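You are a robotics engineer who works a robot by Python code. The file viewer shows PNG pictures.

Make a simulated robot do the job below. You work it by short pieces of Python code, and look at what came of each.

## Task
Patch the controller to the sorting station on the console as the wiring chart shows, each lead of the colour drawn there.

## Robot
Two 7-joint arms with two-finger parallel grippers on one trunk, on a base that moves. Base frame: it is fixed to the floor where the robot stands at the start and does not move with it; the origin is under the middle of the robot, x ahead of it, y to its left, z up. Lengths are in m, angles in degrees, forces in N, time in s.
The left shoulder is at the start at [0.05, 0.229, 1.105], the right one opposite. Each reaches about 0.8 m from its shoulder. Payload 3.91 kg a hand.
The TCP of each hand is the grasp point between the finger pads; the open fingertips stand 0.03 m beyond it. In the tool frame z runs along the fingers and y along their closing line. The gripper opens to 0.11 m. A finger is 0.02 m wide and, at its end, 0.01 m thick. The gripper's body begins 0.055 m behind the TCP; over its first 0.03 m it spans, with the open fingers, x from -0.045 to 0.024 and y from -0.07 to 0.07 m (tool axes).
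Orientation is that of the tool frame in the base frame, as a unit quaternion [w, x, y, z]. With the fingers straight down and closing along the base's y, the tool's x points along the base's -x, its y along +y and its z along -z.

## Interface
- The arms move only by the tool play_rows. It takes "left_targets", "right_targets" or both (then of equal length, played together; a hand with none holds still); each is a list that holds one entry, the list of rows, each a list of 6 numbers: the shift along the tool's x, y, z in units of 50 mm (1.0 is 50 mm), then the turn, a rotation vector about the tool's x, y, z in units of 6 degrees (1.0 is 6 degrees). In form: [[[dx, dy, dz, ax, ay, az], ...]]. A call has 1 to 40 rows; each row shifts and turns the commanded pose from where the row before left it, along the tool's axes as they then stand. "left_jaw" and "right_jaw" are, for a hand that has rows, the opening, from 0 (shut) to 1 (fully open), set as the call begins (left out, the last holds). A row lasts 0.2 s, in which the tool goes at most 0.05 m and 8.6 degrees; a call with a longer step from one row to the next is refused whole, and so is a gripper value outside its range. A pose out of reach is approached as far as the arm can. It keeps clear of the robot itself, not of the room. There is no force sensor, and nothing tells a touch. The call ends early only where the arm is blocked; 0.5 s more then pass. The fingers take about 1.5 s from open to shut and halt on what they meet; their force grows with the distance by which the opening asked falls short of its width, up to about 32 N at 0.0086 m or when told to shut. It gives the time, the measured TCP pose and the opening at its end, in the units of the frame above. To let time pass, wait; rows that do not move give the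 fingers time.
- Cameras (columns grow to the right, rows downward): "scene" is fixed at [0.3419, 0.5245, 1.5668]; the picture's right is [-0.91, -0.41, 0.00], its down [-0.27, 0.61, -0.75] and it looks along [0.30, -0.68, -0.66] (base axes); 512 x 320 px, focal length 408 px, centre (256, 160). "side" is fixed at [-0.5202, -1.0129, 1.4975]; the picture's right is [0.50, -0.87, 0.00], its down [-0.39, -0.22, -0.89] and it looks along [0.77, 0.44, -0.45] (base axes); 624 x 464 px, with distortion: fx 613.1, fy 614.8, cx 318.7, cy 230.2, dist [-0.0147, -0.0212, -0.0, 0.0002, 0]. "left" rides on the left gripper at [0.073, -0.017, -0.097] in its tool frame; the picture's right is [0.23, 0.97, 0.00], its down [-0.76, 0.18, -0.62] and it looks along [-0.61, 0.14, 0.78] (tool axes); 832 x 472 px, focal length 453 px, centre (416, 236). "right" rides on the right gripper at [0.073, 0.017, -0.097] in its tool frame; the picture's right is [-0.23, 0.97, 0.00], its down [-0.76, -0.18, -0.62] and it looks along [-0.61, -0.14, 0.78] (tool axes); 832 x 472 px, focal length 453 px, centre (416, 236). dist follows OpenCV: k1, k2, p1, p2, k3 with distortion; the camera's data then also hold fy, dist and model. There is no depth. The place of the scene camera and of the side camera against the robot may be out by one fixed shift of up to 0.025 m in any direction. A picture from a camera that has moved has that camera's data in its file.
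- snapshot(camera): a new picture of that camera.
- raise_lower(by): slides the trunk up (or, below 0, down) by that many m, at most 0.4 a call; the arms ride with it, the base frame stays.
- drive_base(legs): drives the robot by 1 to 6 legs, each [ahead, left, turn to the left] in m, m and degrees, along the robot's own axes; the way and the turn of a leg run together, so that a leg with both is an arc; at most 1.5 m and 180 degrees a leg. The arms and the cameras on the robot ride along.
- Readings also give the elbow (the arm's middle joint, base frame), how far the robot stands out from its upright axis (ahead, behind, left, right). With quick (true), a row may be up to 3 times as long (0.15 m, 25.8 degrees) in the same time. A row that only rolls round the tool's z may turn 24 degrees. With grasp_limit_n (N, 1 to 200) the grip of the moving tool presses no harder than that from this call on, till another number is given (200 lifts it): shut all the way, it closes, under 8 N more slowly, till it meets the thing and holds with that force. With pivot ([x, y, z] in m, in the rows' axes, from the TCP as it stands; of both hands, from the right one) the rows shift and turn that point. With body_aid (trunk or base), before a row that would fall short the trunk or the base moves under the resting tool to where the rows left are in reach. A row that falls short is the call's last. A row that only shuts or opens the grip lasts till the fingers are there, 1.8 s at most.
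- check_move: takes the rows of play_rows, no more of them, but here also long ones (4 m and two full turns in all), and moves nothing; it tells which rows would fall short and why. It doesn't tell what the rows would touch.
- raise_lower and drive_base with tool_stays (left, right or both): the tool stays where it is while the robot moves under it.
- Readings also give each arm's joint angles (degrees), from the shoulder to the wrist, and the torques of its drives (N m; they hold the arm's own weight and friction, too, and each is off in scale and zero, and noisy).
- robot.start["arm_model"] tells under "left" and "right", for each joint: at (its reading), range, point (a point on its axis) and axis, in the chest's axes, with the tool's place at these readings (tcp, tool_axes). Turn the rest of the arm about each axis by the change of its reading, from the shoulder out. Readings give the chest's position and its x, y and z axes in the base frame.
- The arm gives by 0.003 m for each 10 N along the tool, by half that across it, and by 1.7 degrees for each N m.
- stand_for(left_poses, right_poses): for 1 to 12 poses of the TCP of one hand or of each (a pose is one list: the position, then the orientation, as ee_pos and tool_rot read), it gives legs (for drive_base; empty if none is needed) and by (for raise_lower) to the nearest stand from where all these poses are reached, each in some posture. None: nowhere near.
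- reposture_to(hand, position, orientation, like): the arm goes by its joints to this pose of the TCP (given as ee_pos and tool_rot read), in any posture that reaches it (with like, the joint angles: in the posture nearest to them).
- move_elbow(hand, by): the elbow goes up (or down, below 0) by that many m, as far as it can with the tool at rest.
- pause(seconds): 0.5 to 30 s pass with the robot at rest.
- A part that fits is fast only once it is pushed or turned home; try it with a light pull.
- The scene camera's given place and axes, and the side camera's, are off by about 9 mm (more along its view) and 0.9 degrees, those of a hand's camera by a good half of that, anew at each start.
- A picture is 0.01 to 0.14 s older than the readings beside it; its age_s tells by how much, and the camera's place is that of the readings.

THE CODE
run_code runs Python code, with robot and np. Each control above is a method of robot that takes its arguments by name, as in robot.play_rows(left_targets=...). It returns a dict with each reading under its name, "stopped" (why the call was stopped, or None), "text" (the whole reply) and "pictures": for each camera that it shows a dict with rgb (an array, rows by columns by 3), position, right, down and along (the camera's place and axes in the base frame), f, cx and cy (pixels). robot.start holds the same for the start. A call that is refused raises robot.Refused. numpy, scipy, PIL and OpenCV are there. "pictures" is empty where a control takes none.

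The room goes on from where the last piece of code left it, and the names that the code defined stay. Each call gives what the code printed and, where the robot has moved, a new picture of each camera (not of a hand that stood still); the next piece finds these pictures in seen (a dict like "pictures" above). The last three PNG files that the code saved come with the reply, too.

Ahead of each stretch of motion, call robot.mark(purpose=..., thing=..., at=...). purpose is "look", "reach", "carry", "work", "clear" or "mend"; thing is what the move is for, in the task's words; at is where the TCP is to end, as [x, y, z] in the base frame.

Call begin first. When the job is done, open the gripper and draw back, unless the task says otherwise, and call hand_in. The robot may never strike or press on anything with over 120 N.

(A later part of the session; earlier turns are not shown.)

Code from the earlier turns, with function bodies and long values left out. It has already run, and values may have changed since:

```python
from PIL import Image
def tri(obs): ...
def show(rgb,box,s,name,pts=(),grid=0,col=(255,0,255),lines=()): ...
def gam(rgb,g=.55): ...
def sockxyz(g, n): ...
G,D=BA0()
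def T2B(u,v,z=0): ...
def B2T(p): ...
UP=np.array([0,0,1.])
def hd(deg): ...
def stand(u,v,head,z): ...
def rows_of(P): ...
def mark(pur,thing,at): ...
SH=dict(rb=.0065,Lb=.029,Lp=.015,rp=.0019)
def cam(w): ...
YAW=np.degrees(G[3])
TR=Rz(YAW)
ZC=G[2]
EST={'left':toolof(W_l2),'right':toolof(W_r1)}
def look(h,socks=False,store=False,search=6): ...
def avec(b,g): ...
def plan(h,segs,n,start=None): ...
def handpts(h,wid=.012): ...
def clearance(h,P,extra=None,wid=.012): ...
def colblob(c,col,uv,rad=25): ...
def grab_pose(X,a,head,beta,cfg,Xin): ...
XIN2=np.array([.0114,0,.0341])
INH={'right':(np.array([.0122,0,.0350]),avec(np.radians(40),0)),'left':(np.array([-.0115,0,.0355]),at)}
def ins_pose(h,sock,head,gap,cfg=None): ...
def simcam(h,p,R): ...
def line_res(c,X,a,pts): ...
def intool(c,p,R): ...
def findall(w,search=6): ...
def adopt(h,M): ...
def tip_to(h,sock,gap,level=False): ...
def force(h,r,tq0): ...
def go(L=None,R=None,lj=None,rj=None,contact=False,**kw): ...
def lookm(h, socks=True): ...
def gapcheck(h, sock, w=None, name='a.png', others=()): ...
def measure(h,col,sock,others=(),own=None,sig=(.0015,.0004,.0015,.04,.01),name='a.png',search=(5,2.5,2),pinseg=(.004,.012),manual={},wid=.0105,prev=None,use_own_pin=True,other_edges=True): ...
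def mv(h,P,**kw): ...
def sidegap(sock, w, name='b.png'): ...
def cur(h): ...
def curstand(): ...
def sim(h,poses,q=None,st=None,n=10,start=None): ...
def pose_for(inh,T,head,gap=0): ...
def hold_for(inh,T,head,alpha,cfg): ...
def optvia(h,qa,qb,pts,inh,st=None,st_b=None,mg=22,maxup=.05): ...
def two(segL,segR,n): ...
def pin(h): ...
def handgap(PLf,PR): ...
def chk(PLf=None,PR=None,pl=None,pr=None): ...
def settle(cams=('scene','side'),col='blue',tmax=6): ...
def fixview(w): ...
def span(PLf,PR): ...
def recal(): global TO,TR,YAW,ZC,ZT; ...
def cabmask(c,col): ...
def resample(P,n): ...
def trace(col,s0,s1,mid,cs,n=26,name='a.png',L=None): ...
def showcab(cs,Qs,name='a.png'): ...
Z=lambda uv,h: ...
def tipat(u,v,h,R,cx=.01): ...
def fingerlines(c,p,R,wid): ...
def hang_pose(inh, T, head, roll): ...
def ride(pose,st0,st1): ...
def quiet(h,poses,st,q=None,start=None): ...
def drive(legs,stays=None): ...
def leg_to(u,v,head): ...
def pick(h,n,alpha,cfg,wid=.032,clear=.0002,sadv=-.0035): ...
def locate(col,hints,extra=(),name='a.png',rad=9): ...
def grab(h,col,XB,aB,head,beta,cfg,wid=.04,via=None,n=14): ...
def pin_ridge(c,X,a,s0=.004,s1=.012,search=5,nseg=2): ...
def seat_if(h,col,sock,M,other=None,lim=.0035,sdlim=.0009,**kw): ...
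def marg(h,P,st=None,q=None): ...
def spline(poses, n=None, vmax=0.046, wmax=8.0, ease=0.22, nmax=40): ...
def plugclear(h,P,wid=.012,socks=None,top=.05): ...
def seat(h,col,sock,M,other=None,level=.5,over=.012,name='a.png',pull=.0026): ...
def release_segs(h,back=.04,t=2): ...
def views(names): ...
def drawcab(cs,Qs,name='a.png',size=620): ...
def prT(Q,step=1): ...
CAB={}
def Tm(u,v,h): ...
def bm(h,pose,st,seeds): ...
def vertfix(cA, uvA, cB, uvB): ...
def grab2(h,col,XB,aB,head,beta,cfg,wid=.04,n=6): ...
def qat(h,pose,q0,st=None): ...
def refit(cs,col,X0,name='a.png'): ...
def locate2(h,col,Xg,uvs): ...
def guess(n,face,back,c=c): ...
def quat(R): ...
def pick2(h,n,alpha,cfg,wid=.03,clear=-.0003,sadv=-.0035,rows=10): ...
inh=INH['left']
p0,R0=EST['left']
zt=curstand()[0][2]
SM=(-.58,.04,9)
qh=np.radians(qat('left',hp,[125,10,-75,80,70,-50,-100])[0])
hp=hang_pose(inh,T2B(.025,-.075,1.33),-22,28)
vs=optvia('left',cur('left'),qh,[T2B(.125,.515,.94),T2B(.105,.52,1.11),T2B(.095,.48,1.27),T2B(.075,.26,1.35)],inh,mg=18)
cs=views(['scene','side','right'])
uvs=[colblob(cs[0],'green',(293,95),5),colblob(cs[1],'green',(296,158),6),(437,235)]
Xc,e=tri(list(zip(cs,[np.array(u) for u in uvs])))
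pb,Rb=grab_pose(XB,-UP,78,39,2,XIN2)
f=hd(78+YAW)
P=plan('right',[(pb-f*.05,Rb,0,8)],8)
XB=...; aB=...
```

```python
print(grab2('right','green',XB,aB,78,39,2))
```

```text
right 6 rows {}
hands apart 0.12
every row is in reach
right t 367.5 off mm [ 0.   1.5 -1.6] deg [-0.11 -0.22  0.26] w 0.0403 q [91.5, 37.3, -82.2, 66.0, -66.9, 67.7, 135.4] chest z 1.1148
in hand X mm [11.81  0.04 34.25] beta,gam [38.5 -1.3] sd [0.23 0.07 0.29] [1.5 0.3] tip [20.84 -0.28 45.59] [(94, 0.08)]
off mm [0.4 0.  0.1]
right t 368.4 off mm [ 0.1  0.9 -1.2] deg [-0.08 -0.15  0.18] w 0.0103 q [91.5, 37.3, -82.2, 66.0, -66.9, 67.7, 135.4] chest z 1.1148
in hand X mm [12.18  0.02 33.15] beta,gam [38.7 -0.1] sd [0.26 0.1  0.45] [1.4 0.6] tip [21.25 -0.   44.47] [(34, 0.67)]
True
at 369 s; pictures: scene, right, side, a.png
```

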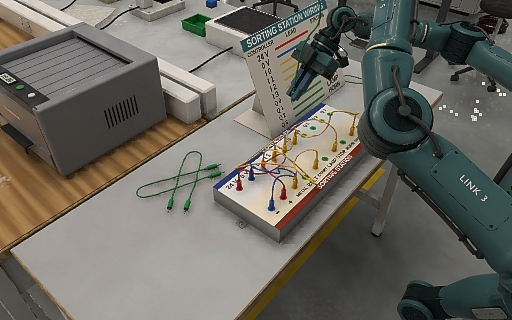

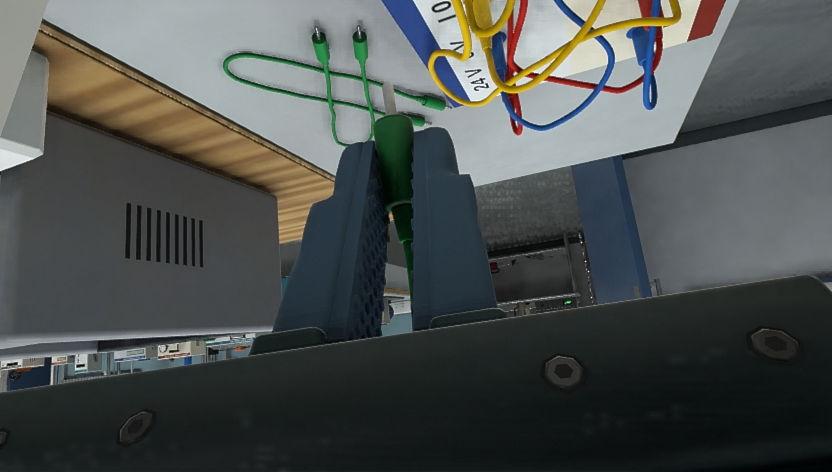

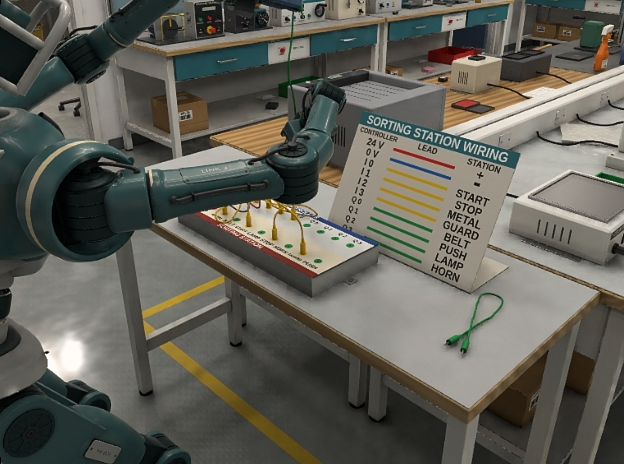

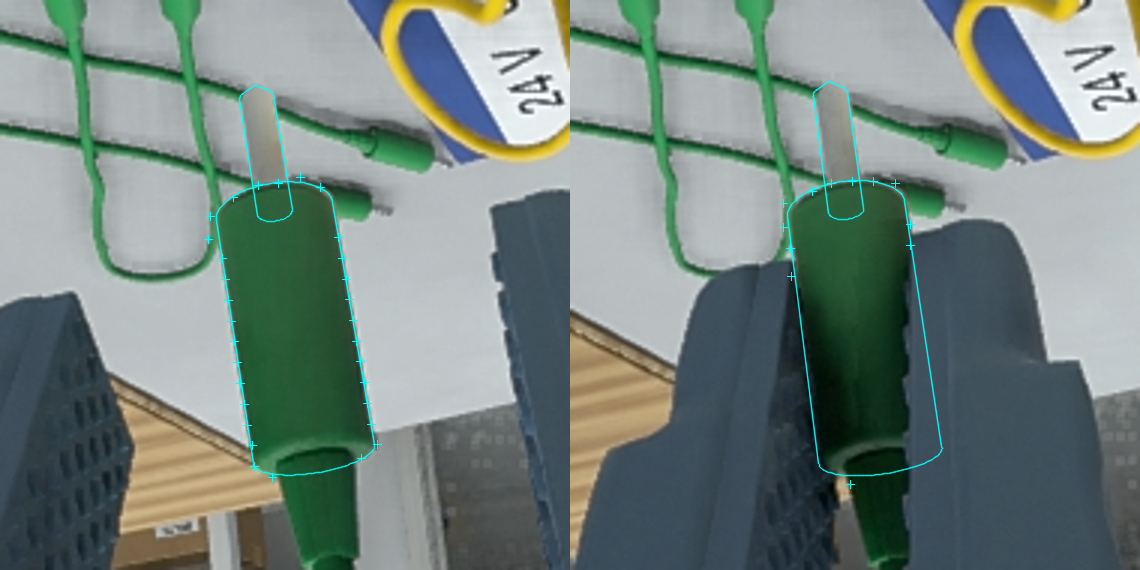

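```python
INH['right']=(np.array([.0119,0,.0340]),avec(np.radians(38.7),0)); inh=INH['right']
ph,Rh=ins_pose('right','Q0',87,SH['Lp']+.004); pa,Ra=hang_pose(INH['left'],T2B(.06,.055,1.13),-20,15)
off=TR@np.array([0,-.037,0])
PLf,PR=two([(pa,Ra,0,15)],[(ph+off+UP*.075,Rh,0,9),(ph+off,None,5,14),(ph,None,12,21)],21)
t=robot.check_move(right_targets=[rows_of(PR+[ins_pose('right','Q0',87,-.013)])])['text']; print(t,span(PLf,PR),plugclear('right',PR,top=.06))
print([(np.r_[B2T(p+R@inh[0])[:2],(p+R@inh[0])[2]-ZC]*1e3).round().tolist() for p,R in PR[::2]])
if chk(PLf,PR,pin('left'),pin('right')) and t=='every row is in reach' and span(PLf,PR).max()<.36:
    mark('carry','green plug to Q0',ph); r=go(L=PLf,R=PR)
    M=measure('right','green','Q0',['scene'],sig=(.0004,.0003,.0005,.015,.01),other_edges=False)
```

```text
every row is in reach [0.34 0.33 0.33 0.32 0.31 0.31 0.31 0.31 0.3  0.3  0.29] {'I3': 25.5, 'GUARD': 27.5}
[[65.0, -18.0, 137.0], [63.0, -28.0, 133.0], [59.0, -54.0, 120.0], [53.0, -86.0, 101.0], [50.0, -103.0, 78.0], [50.0, -106.0, 49.0], [50.0, -106.0, 26.0], [50.0, -102.0, 18.0], [50.0, -91.0, 18.0], [50.0, -77.0, 18.0], [50.0, -70.0, 18.0]]
left 21 rows {}
right 21 rows {('pin', 'console'): (4.0, 21)}
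hands apart 0.12
every row is in reach
left t 373.1 off mm [ 0.4 -1.2  1.1] deg [-0.05 -0.17 -0.25] w 0.0102 q [89.9, 15.7, -69.5, 85.1, 48.2, -53.5, -124.6] chest z 1.1148
right t 373.1 off mm [-0.8  0.6  0.4] deg [0.14 0.15 0.  ] w 0.0103 q [78.7, 40.6, -81.3, 61.6, -63.3, 68.0, 114.6] chest z 1.1148
   right sees ['Q0', 'BELT', 'LAMP'] mean shift px [-1.6 -0.6]
   scene sees ['PUSH'] mean shift px [-0. -0.]
right Q0 tip-socket (u,v,z) mm [-0.74  0.36  4.45] sd [0.12 0.46 0.26] tilt(T) deg [-0.1  0.2]
   in hand [11.69  0.08 34.03] [38.7 -0. ] tool off [-0.3  0.   0.2] edges [38, 0] pins [[(146, 0.94, -0.01), (126, 0.94, -0.05)], [(53, 1.44, 0.07)]]
at 373 s; pictures: scene, right, left, side, a.png
```

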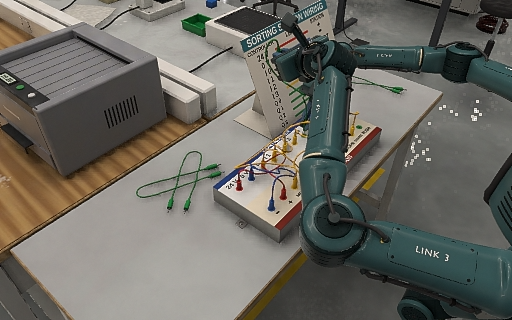

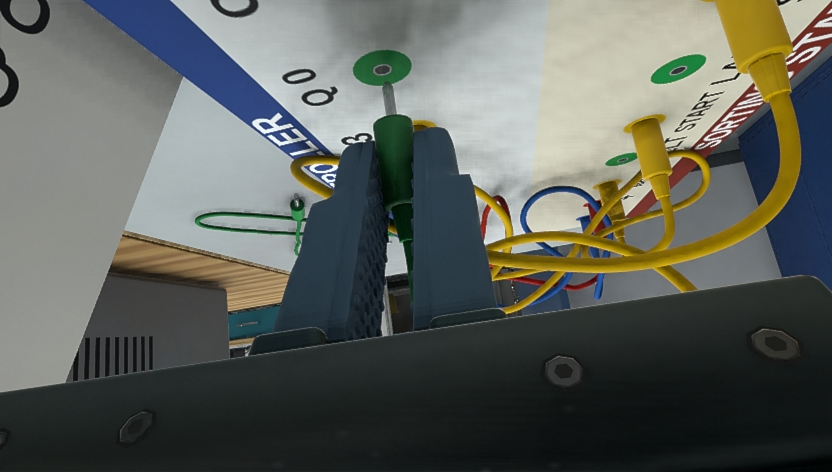

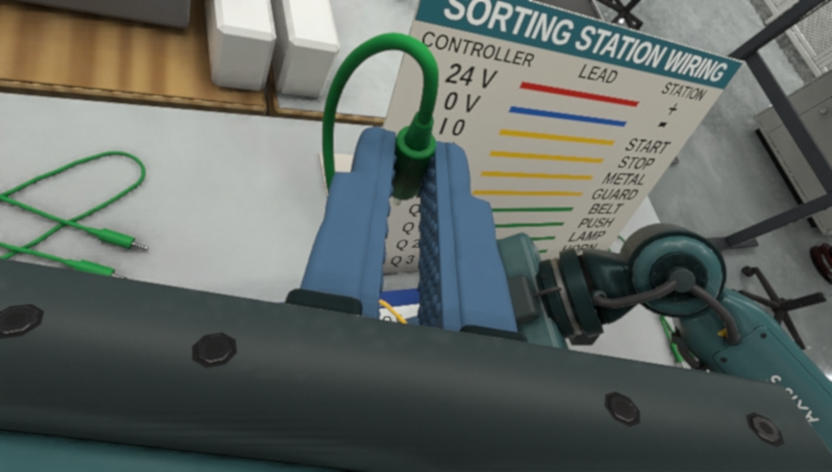

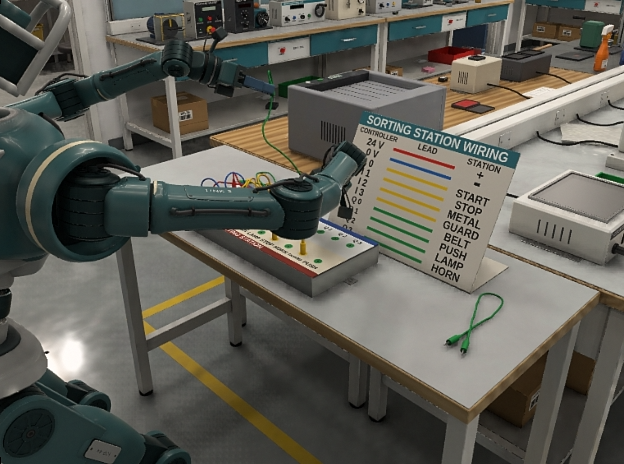

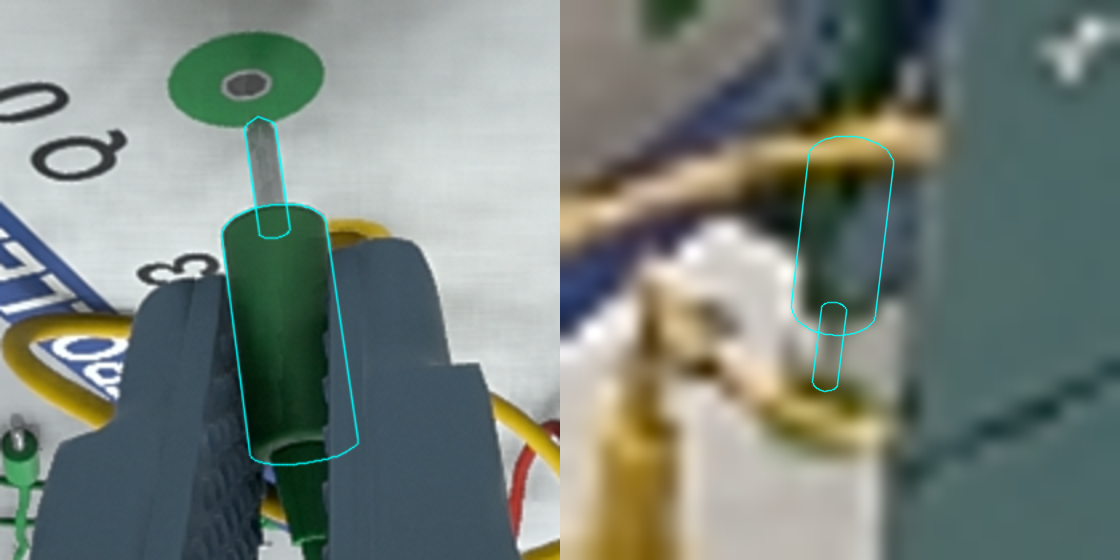

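```python
print(seat_if('right','green','Q0',M))
```

```text
right t 374.4 off mm [0.2 1.4 0.8] deg [ 0.39 -0.06  0.04] w 0.0103 q [77.7, 40.2, -81.1, 60.6, -63.0, 67.5, 113.4] chest z 1.1148
 in the mouth: lag mm 0.6 force [ 0.4 -2.7 -3. ]
right t 375.8 off mm [-0.6  1.2 10.9] deg [ 0.55 -0.39 -0.08] w 0.0103 q [76.4, 39.7, -81.0, 59.6, -62.9, 66.6, 111.9] chest z 1.1149
 pressed: left to go mm -1.3 force [  1.8  -2.6 -18.1]
   right sees ['Q1', 'BELT', 'LAMP'] mean shift px [-1.3 -3.6]
right Q0 gap mm -0.11 lateral [0.34 0.54] by ['Q1', 'BELT', 'LAMP'] cost 5.8
right t 376.7 off mm [-0.3  1.5 -2.9] deg [-0.03  0.09  0.07] w 0.0103 q [76.9, 39.9, -81.3, 60.3, -63.4, 66.8, 112.9] chest z 1.1144
 pulled to 1.9 : rise mm 0.2 force [-4.  -3.6  3.3]
   right sees ['BELT', 'LAMP'] mean shift px [-0.2 -0.8]
right Q0 gap mm 0.04 lateral [0.5  0.25] by ['BELT', 'LAMP'] cost 3.6
True
at 377 s; pictures: scene, right, side, b.png
```

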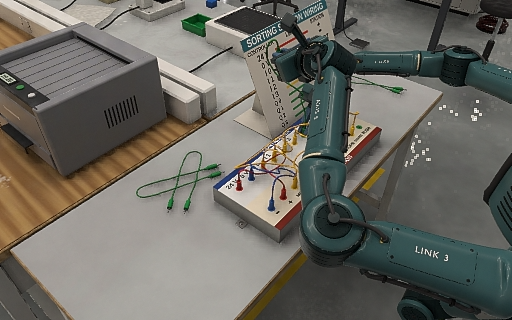

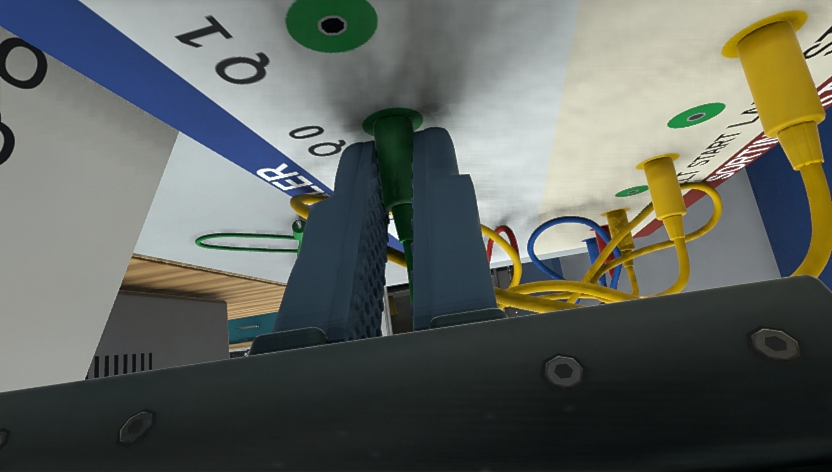

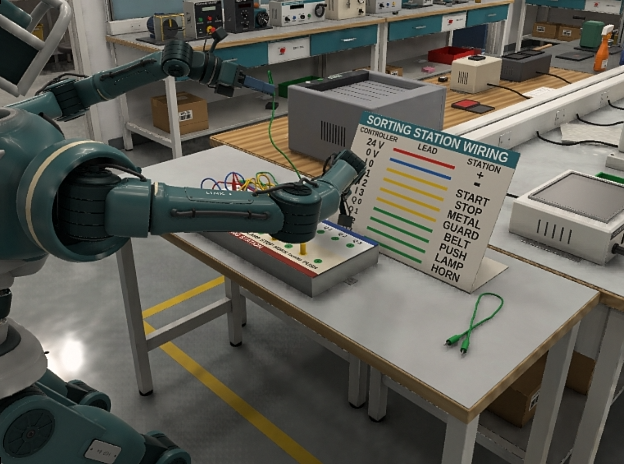

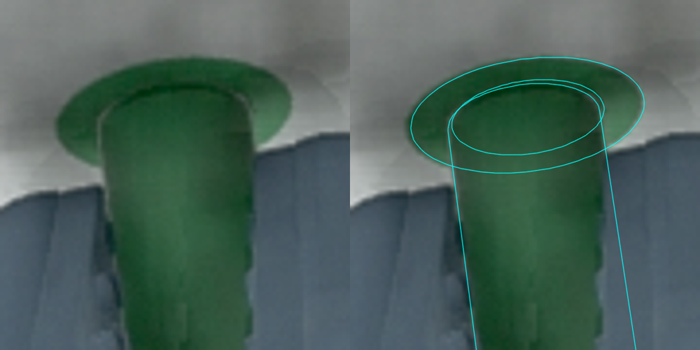

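```python
inh=INH['left']; HB=-6
P=spline([EST['left'],hang_pose(inh,T2B(.062,.09,1.03),-15,6),pose_for(inh,T2B(-.01,.09,.99),-10),pose_for(inh,T2B(-.085,.066,.95),HB),pose_for(inh,T2B(-.088,.054,.879),HB)],n=22)
ext=P+[pose_for(inh,Tm(-50,56,17),HB),pose_for(inh,Tm(-50,82,17),HB),ins_pose('left','BELT',HB,.0185),ins_pose('left','BELT',HB,-.013)]
t=robot.check_move(left_targets=[rows_of(ext)])['text']; print(t,span(P,[EST['right']]*len(P)),plugclear('left',P,top=.06),plugclear('left',ext[-4:-1],top=.045),clearance('left',[ins_pose('left','BELT',HB,0)]))
def cabclear(h,P,names,wid=.012):
    H,nf=handpts(h,wid); out={}
    for n in names:
        Q=resample(list(CAB[n]),80); d=[np.linalg.norm((p+H@R.T)[:,None]-Q[None],axis=2).min() for p,R in P]; out[n]=(round(float(min(d))*1e3),int(np.argmin(d)))
    return out
print(cabclear('left',P,['y3']))
if chk(P,None,pin('left')) and t=='every row is in reach':
    mark('carry','green plug to BELT',ext[-2][0]); r=mv('left',P)
    show(gam(look('scene')['c']['rgb'],.8),(200,80,380,230),7,'a.png'); Image.fromarray(gam(look('right')['c']['rgb'],.8)).save('b.png')
```

```text
every row is in reach [0.31 0.3  0.27 0.25 0.24 0.23 0.22 0.22 0.22 0.2  0.19 0.19] {'START': 30.8} {'START': 10.3, 'METAL': 9.1} {('finger', 'console'): (3.2, 0)}
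{'y3': (92, 21)}
left 22 rows {}
hands apart 0.13
every row is in reach
left t 381.5 off mm [-0.7 -0.7  0.9] deg [ 0.24 -0.01 -0.11] w 0.0109 q [68.7, 14.7, -93.5, 113.2, 5.7, -85.1, -93.0] chest z 1.1147
at 381 s; pictures: scene, left, side, a.png, b.png
```

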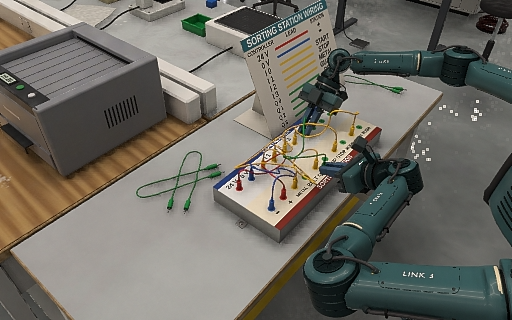

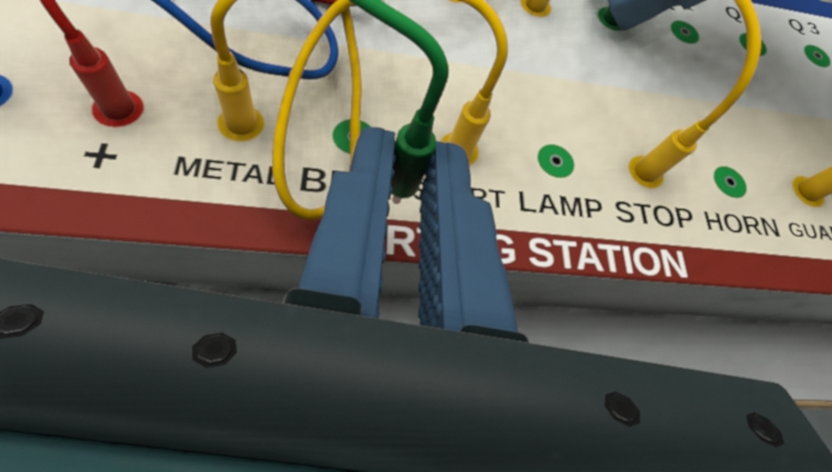

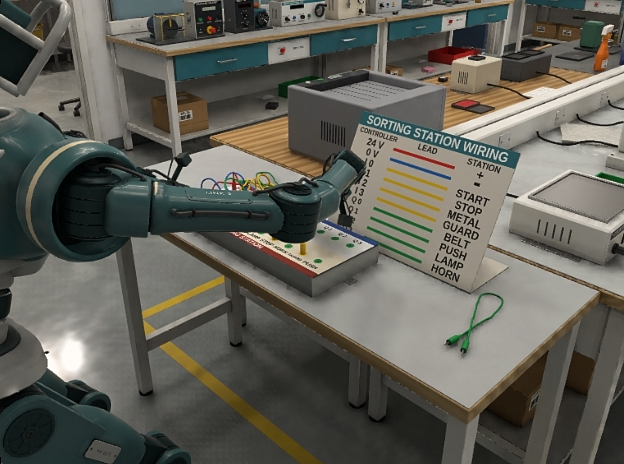

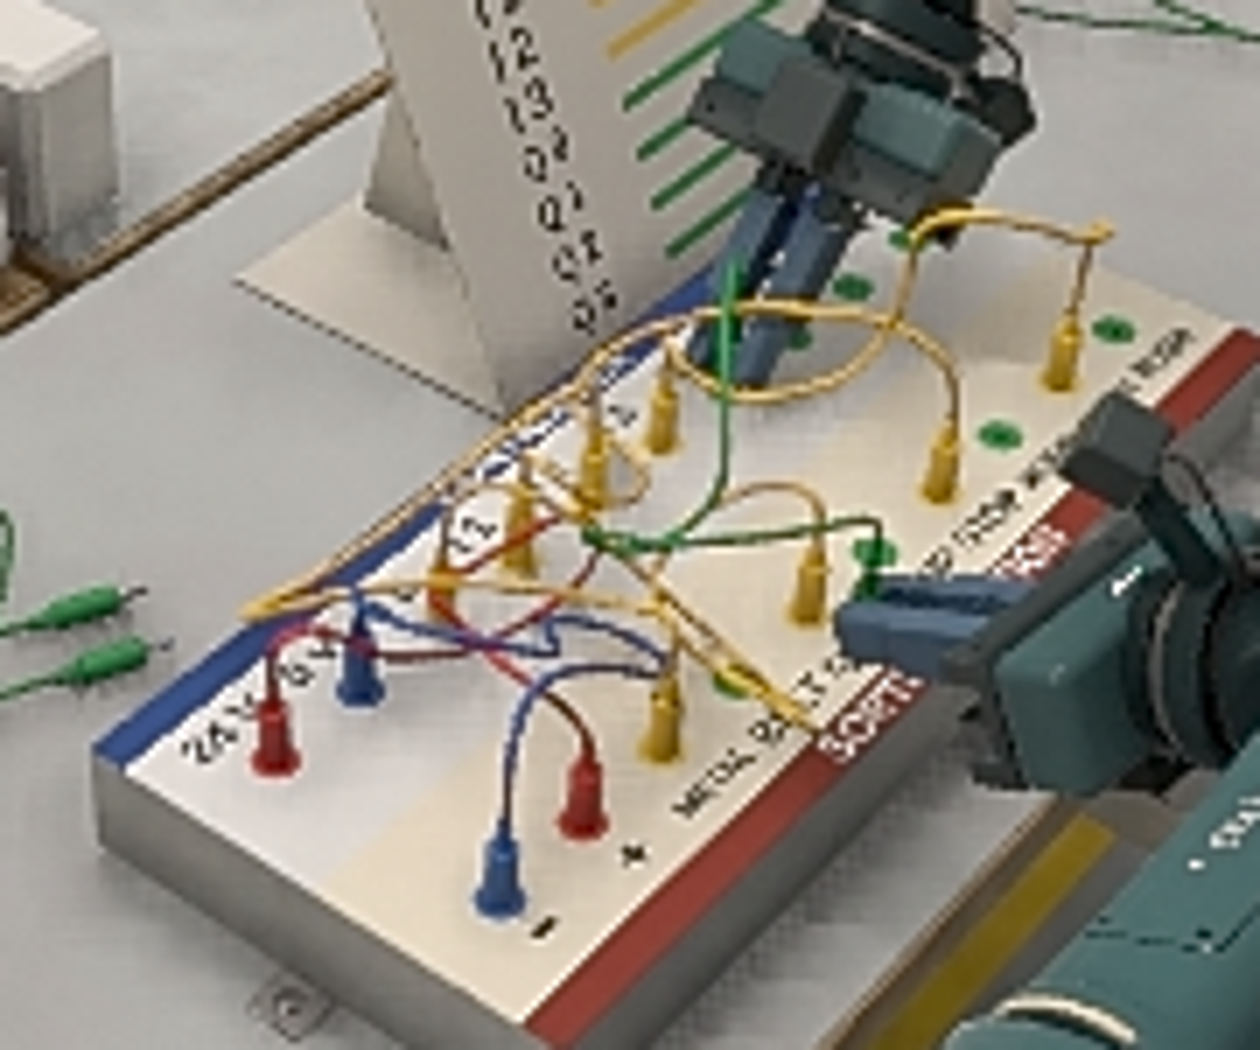

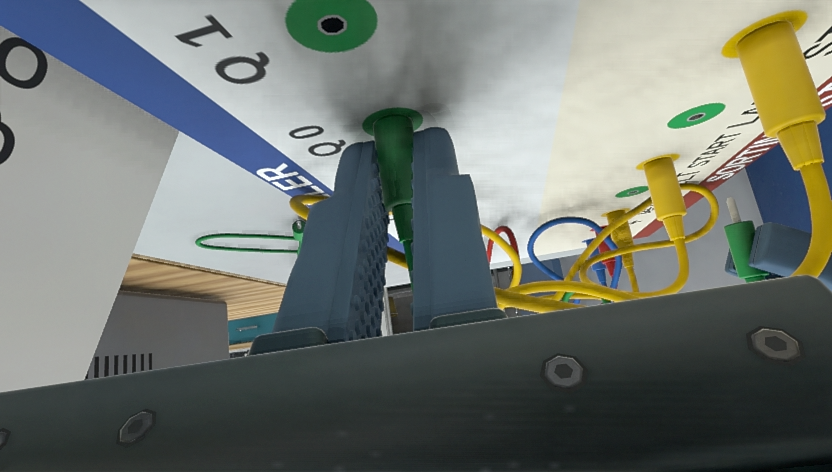

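```python
M=measure('left','green','BELT',['right'],sig=(.0015,.0003,.0015,.02,.01),pinseg=(.004,.012),search=(7,3,2))
cs3=[cam(look('scene'))]+M['cs']
CAB['y0']=trace('yellow','I0','START',[Tm(38,102,61),Tm(0,90,60),Tm(-29,78,33),Tm(-60,68,6),Tm(-88,78,4),Tm(-85,97,22),Tm(-55,98,38),Tm(-25,80,52),Tm(-28,45,60)],cs3,L=.375); prT(CAB['y0']); drawcab(cs3,[CAB['y0']],'b.png',size=520)
```

```text
left sees ['Q1', 'Q2', 'Q3', 'LAMP', 'HORN'] mean shift px [-0.5 -0.6]
   right sees ['Q1', 'BELT', 'LAMP'] mean shift px [1.4 4.4]
left BELT tip-socket (u,v,z) mm [-37.75 -16.    15.24] sd [0.23 0.27 0.12] tilt(T) deg [-0.2  0.9]
   in hand [-10.54  -0.67  35.05] [-62.3  -0.6] tool off [-0.3 -1.   0.2] edges [36, 78] pins [[], [(25, 1.12, 0.77)]]
yellow length 0.372
[(50, 115, 37), (39, 109, 46), (28, 100, 50), (18, 90, 53), (4, 85, 52), (-9, 82, 45), (-20, 79, 36), (-31, 73, 29), (-41, 69, 18), (-53, 68, 9), (-66, 70, 3), (-80, 75, 1), (-92, 82, 7), (-95, 90, 19), (-84, 95, 27), (-70, 96, 29), (-55, 95, 28), (-40, 92, 28), (-26, 87, 31), (-16, 77, 36), (-14, 64, 44), (-18, 52, 51), (-25, 40, 57), (-36, 29, 58), (-46, 22, 52), (-50, 23, 37)]
at 381 s; pictures: a.png, b.png
```

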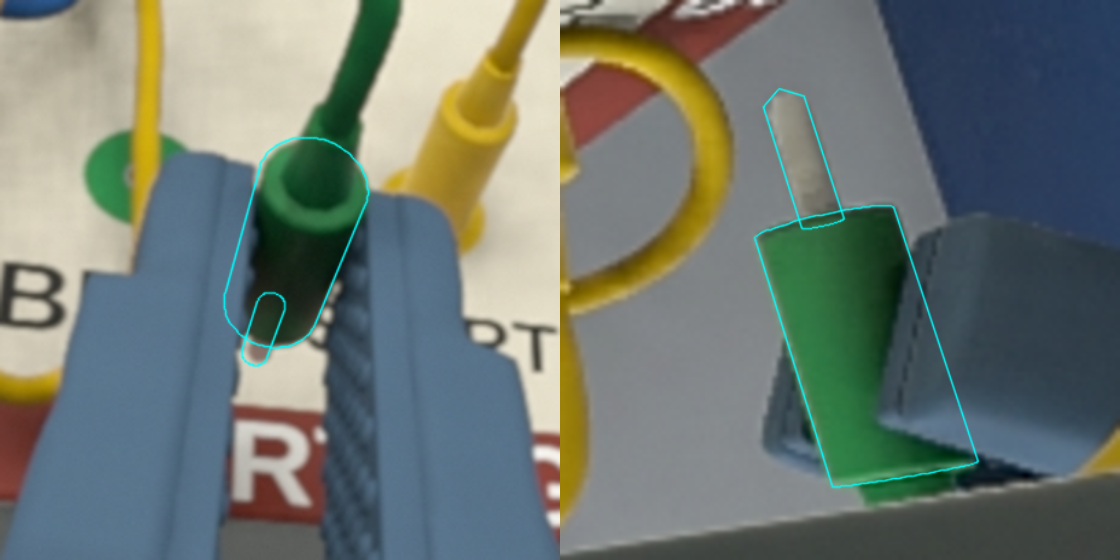

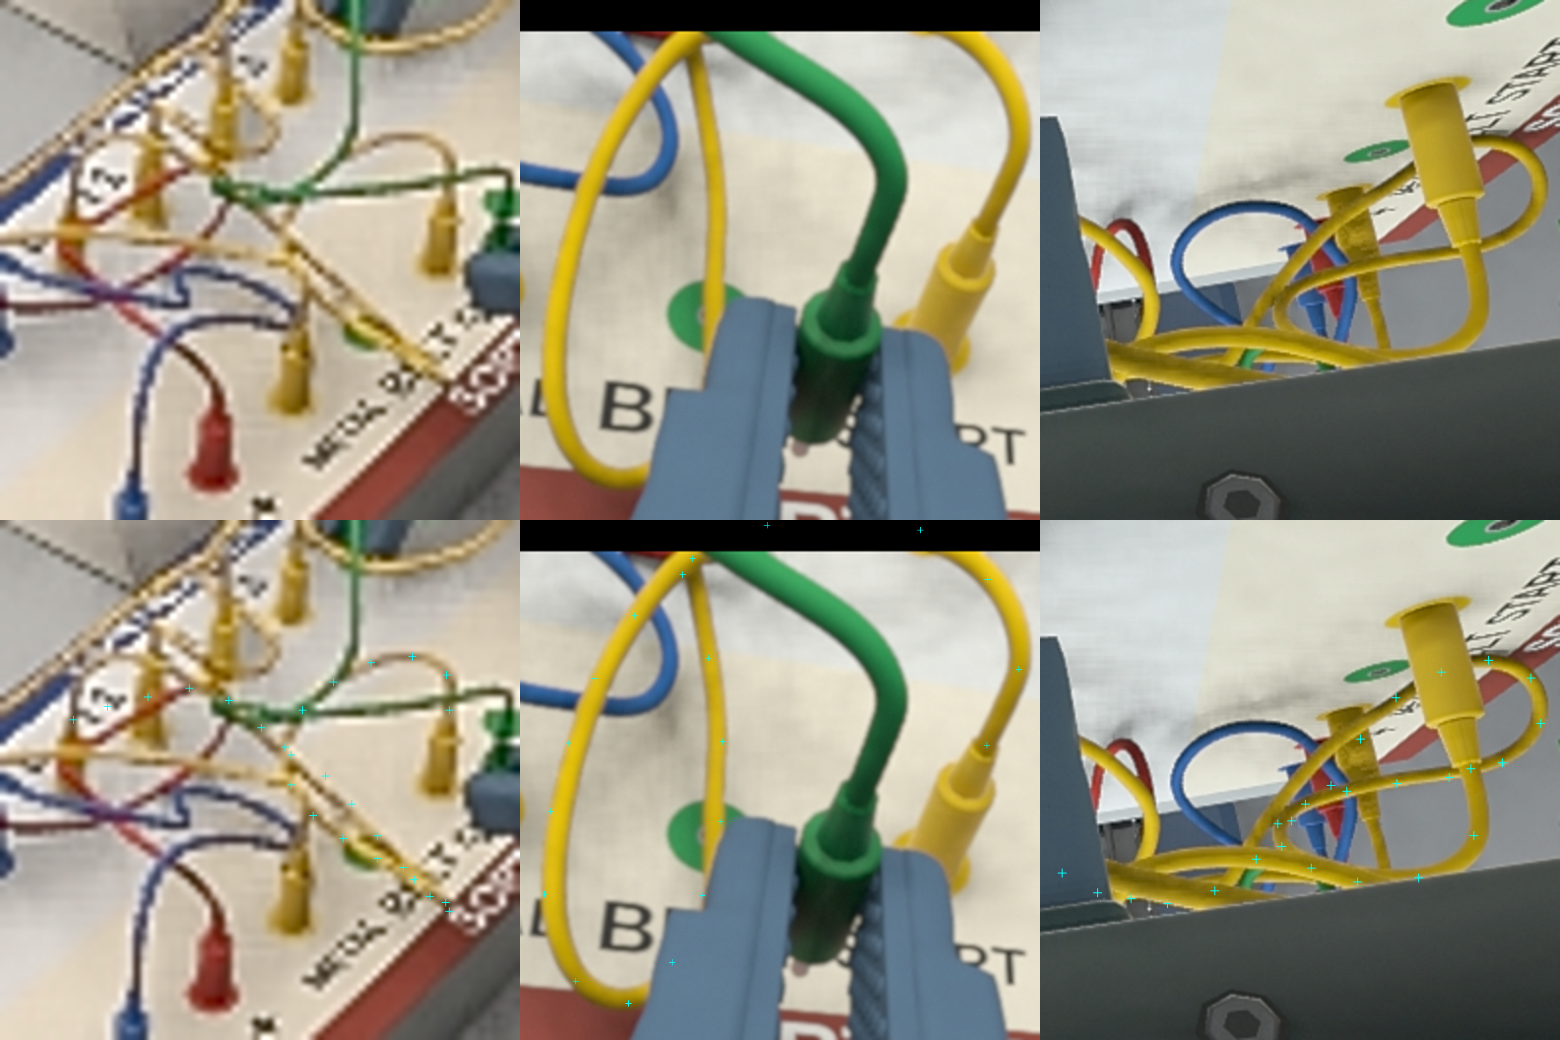

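```python
adopt('left',M); inh=INH['left']; ph,Rh=ins_pose('left','BELT',HB+2,SH['Lp']+.004)
a1=pose_for(inh,Tm(-52,55,17.2),HB+2); a2=pose_for(inh,Tm(-52,86,17.2),HB+2)
P=plan('left',[(a1[0],a1[1],0,6),(a2[0],None,5,13),(ph,None,13.5,18)],18)
print(plugclear('left',P,top=.045))
if chk(P,None,pin('left')):
    mark('work','yellow lead eased off BELT',ph); r=mv('left',P)
    M=measure('left','green','BELT',['right'],sig=(.0004,.0003,.0004,.008,.008),other_edges=False,pinseg=(.006,.013))
    Image.fromarray(np.hstack([show(gam(M['cs'][0]['rgb'],.7),(270,40,530,300),3,None),show(gam(M['cs'][1]['rgb'],.7),(580,150,736,306),5,None)])).save('b.png')
```

```text
{'START': 9.1, 'METAL': 8.3}
left 18 rows {('pin', 'console'): (2.7, 6)}
hands apart 0.114
every row is in reach
left t 385.4 off mm [ 1.8  1.5 -0.7] deg [-0.34 -0.12 -0.  ] w 0.0109 q [68.2, 16.2, -92.9, 106.7, 4.9, -78.3, -92.5] chest z 1.1147
   left sees ['Q1', 'Q2', 'LAMP', 'HORN'] mean shift px [ 0.1 -2.4]
   right sees ['Q1', 'BELT', 'LAMP'] mean shift px [1.5 4.3]
left BELT tip-socket (u,v,z) mm [-0.38  1.21  3.17] sd [0.17 0.32 0.52] tilt(T) deg [0.5 0.5]
   in hand [-10.72  -0.81  35.07] [-62.   -1.3] tool off [-0.8  0.7 -0.5] edges [26, 0] pins [[], [(60, 1.32, 0.01), (20, 0.88, -0.04)]]
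at 385 s; pictures: scene, left, side, a.png, b.png
```

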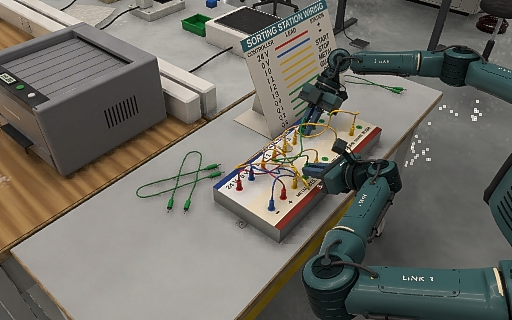

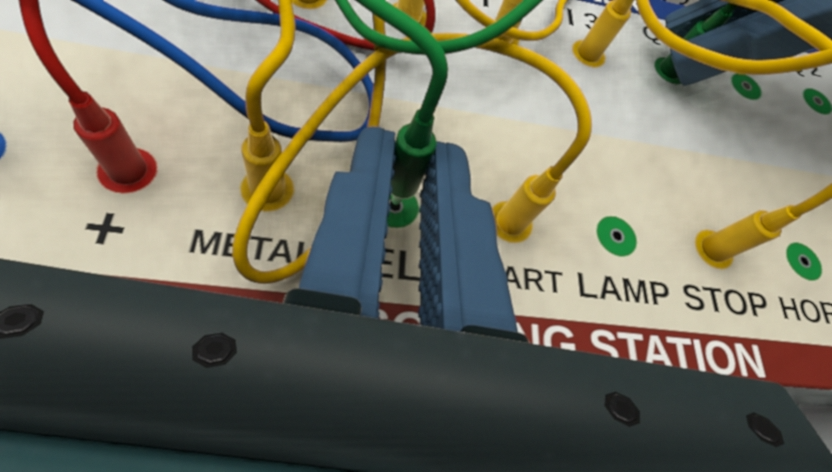

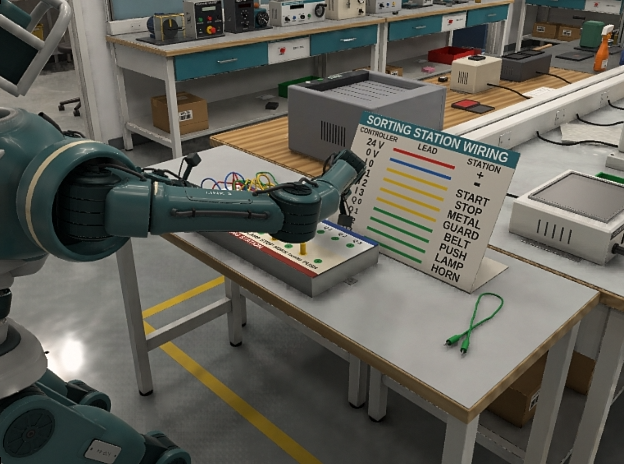

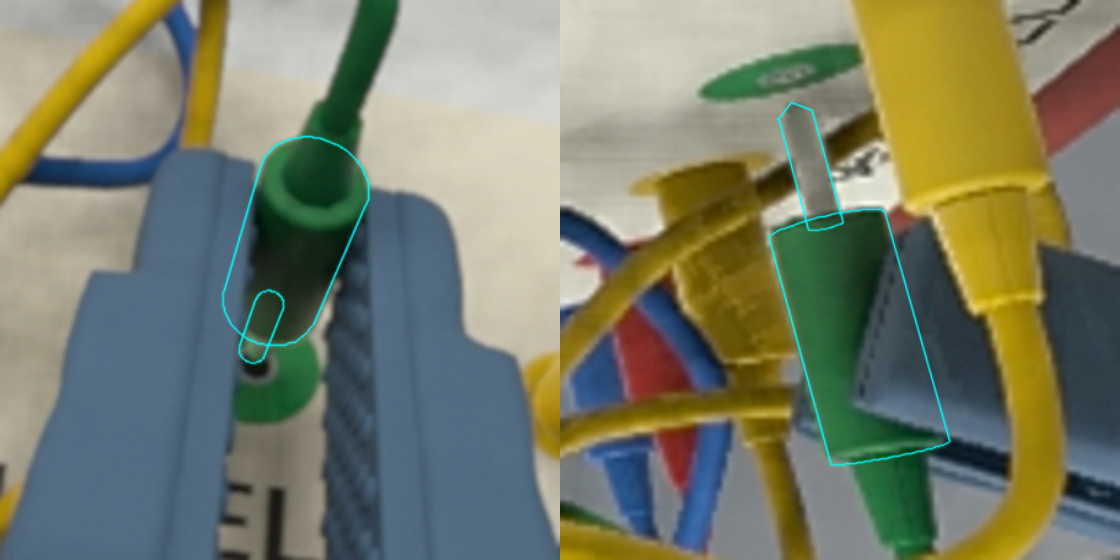

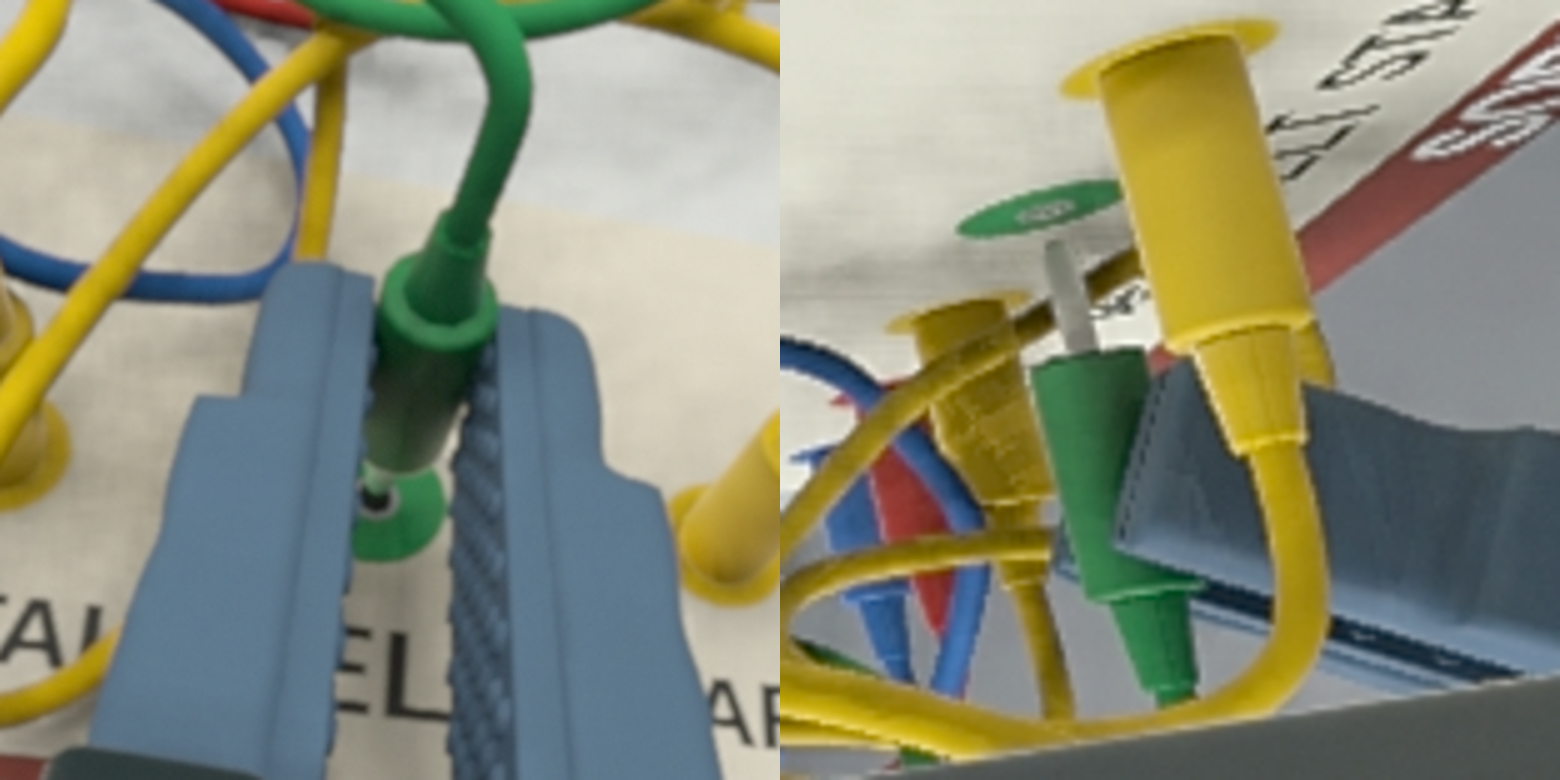

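```python
cs3=[cam(look('scene'))]+M['cs']
CAB['y0']=trace('yellow','I0','START',[Tm(38,108,48),Tm(4,88,52),Tm(-29,80,30),Tm(-55,83,9),Tm(-85,95,4),Tm(-85,112,20),Tm(-55,102,28),Tm(-20,80,36),Tm(-25,42,56)],cs3,L=.372); prT(CAB['y0']); drawcab(cs3,[CAB['y0']],'c.png',size=500)
Qd=resample(list(CAB['y0']),200); lo_=Qd[Qd[:,2]<ZC+.025]; dmin=np.linalg.norm((lo_-sockxyz(G,'BELT'))[:,:2],axis=1).min(); print('cable off centre',dmin)
if dmin>.0095: print(seat_if('left','green','BELT',M,'right'))
```

```text
yellow length 0.37
[(50, 115, 37), (39, 108, 45), (30, 98, 50), (20, 87, 52), (7, 82, 48), (-7, 82, 41), (-20, 83, 36), (-34, 83, 30), (-43, 87, 19), (-53, 91, 9), (-66, 95, 1), (-79, 100, -1), (-87, 109, 7), (-86, 116, 20), (-74, 115, 28), (-59, 112, 30), (-47, 105, 31), (-35, 96, 32), (-22, 89, 33), (-14, 78, 39), (-13, 66, 48), (-18, 53, 53), (-25, 40, 57), (-36, 29, 58), (-46, 22, 51), (-50, 23, 37)]
cable off centre 0.018877500579069142
left t 386.6 off mm [0.8 0.3 3.2] deg [-0.24 -0.14 -0.06] w 0.0109 q [67.7, 15.9, -93.0, 106.0, 4.5, -77.7, -92.1] chest z 1.1148
 in the mouth: lag mm 3.2 force [ 1.1 -0.8 -5.7]
NOT IN
False
at 387 s; pictures: scene, left, side, c.png
```

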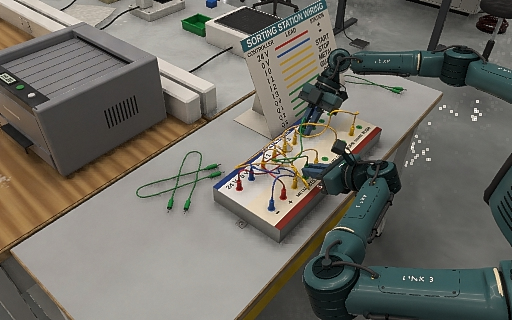

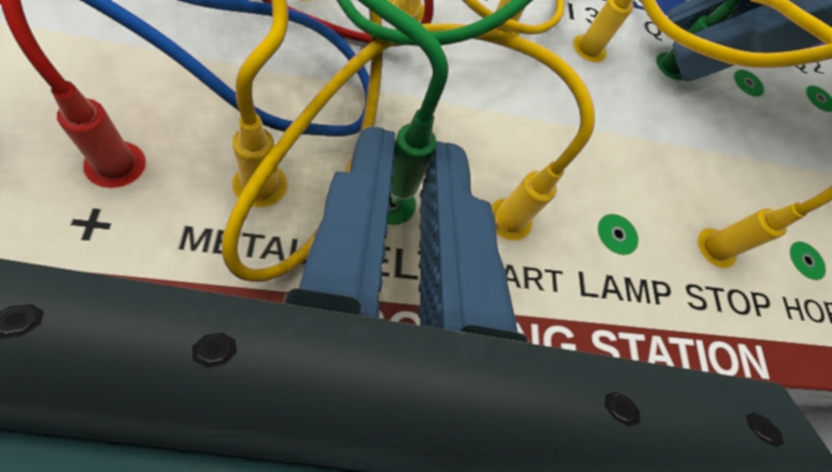

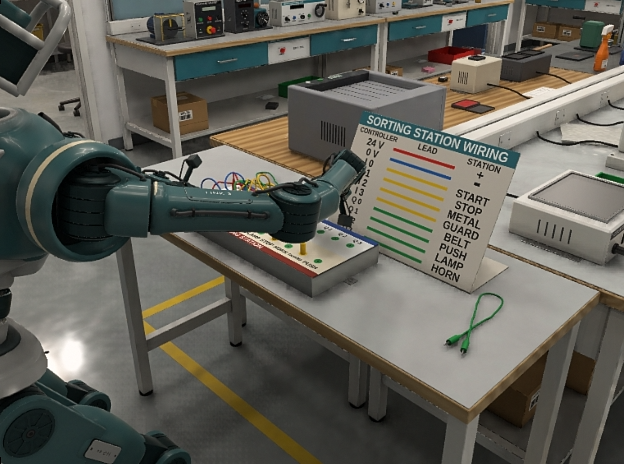

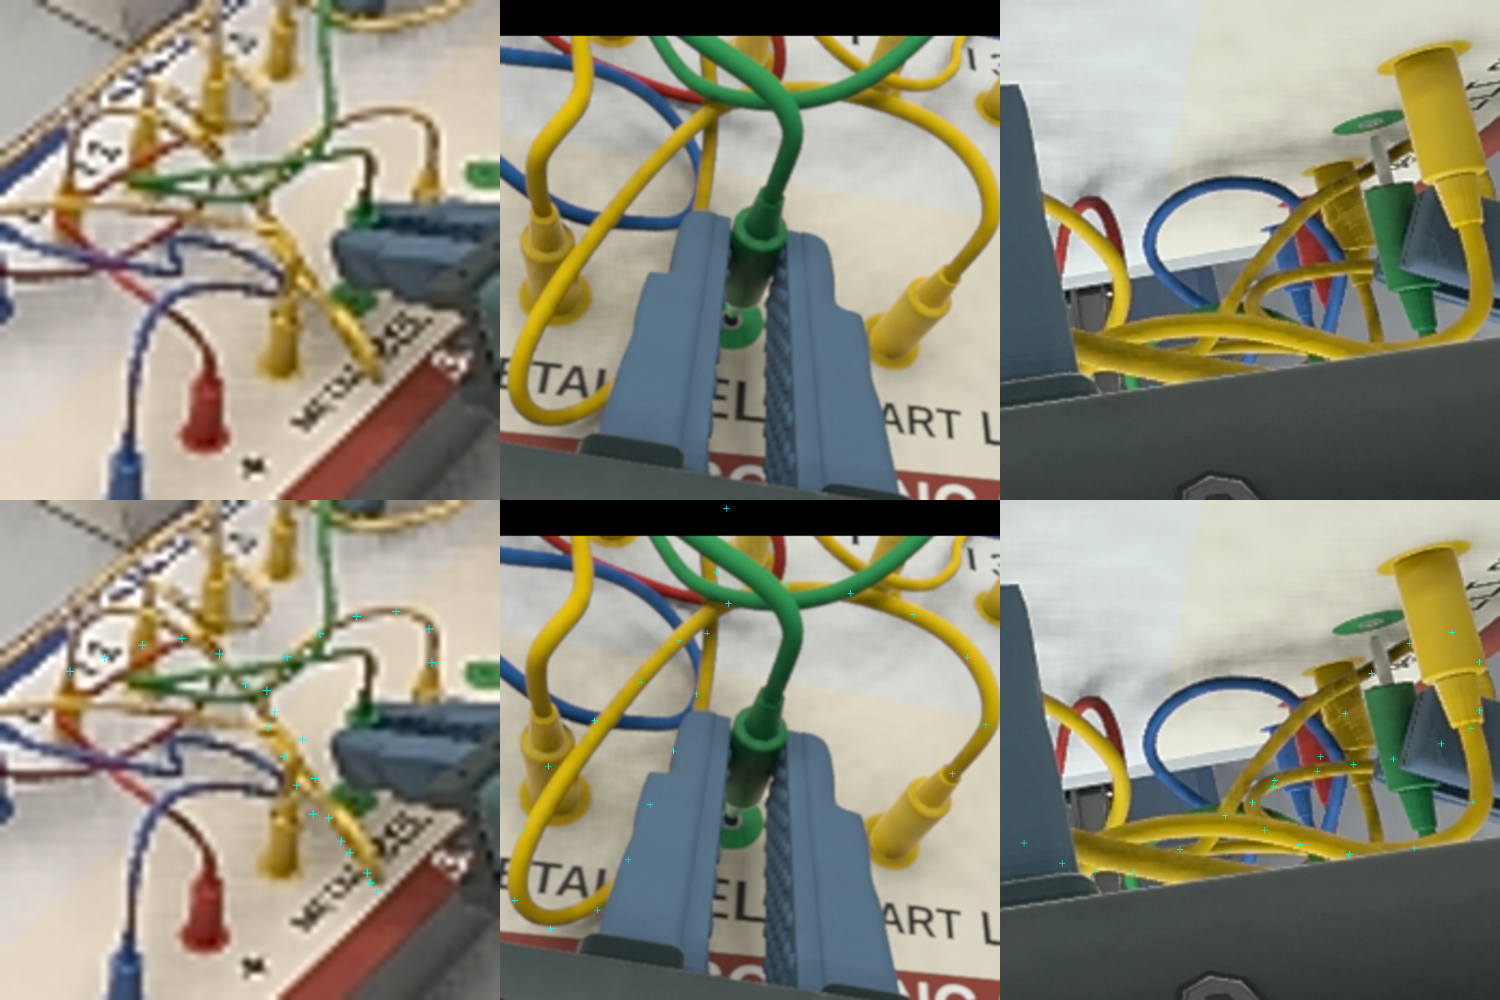

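```python
E0=EST['left']; M2=measure('left','green','BELT',['right'],sig=(.0004,.0003,.0004,.008,.008),other_edges=True,pinseg=(.002,.009),search=(8,3,2))
Image.fromarray(np.hstack([show(gam(M2['cs'][0]['rgb'],.6),(360,160,440,240),9,None),show(gam(M2['cs'][1]['rgb'],.7),(600,170,680,250),9,None)])).save('b.png')
```

```text
left sees ['Q1', 'Q2', 'LAMP', 'HORN'] mean shift px [-9.3  5.7]
   right sees ['BELT', 'LAMP'] mean shift px [2.4 3.9]
left BELT tip-socket (u,v,z) mm [ 0.55 -0.86 -1.22] sd [0.21 0.23 0.22] tilt(T) deg [0.2 0.2]
   in hand [-10.7   -0.75  34.96] [-62.2  -1.4] tool off [ 0.4 -0.8  3.6] edges [29, 56] pins [[], [(62, 1.02, -0.11)]]
at 387 s; pictures: a.png, b.png
```

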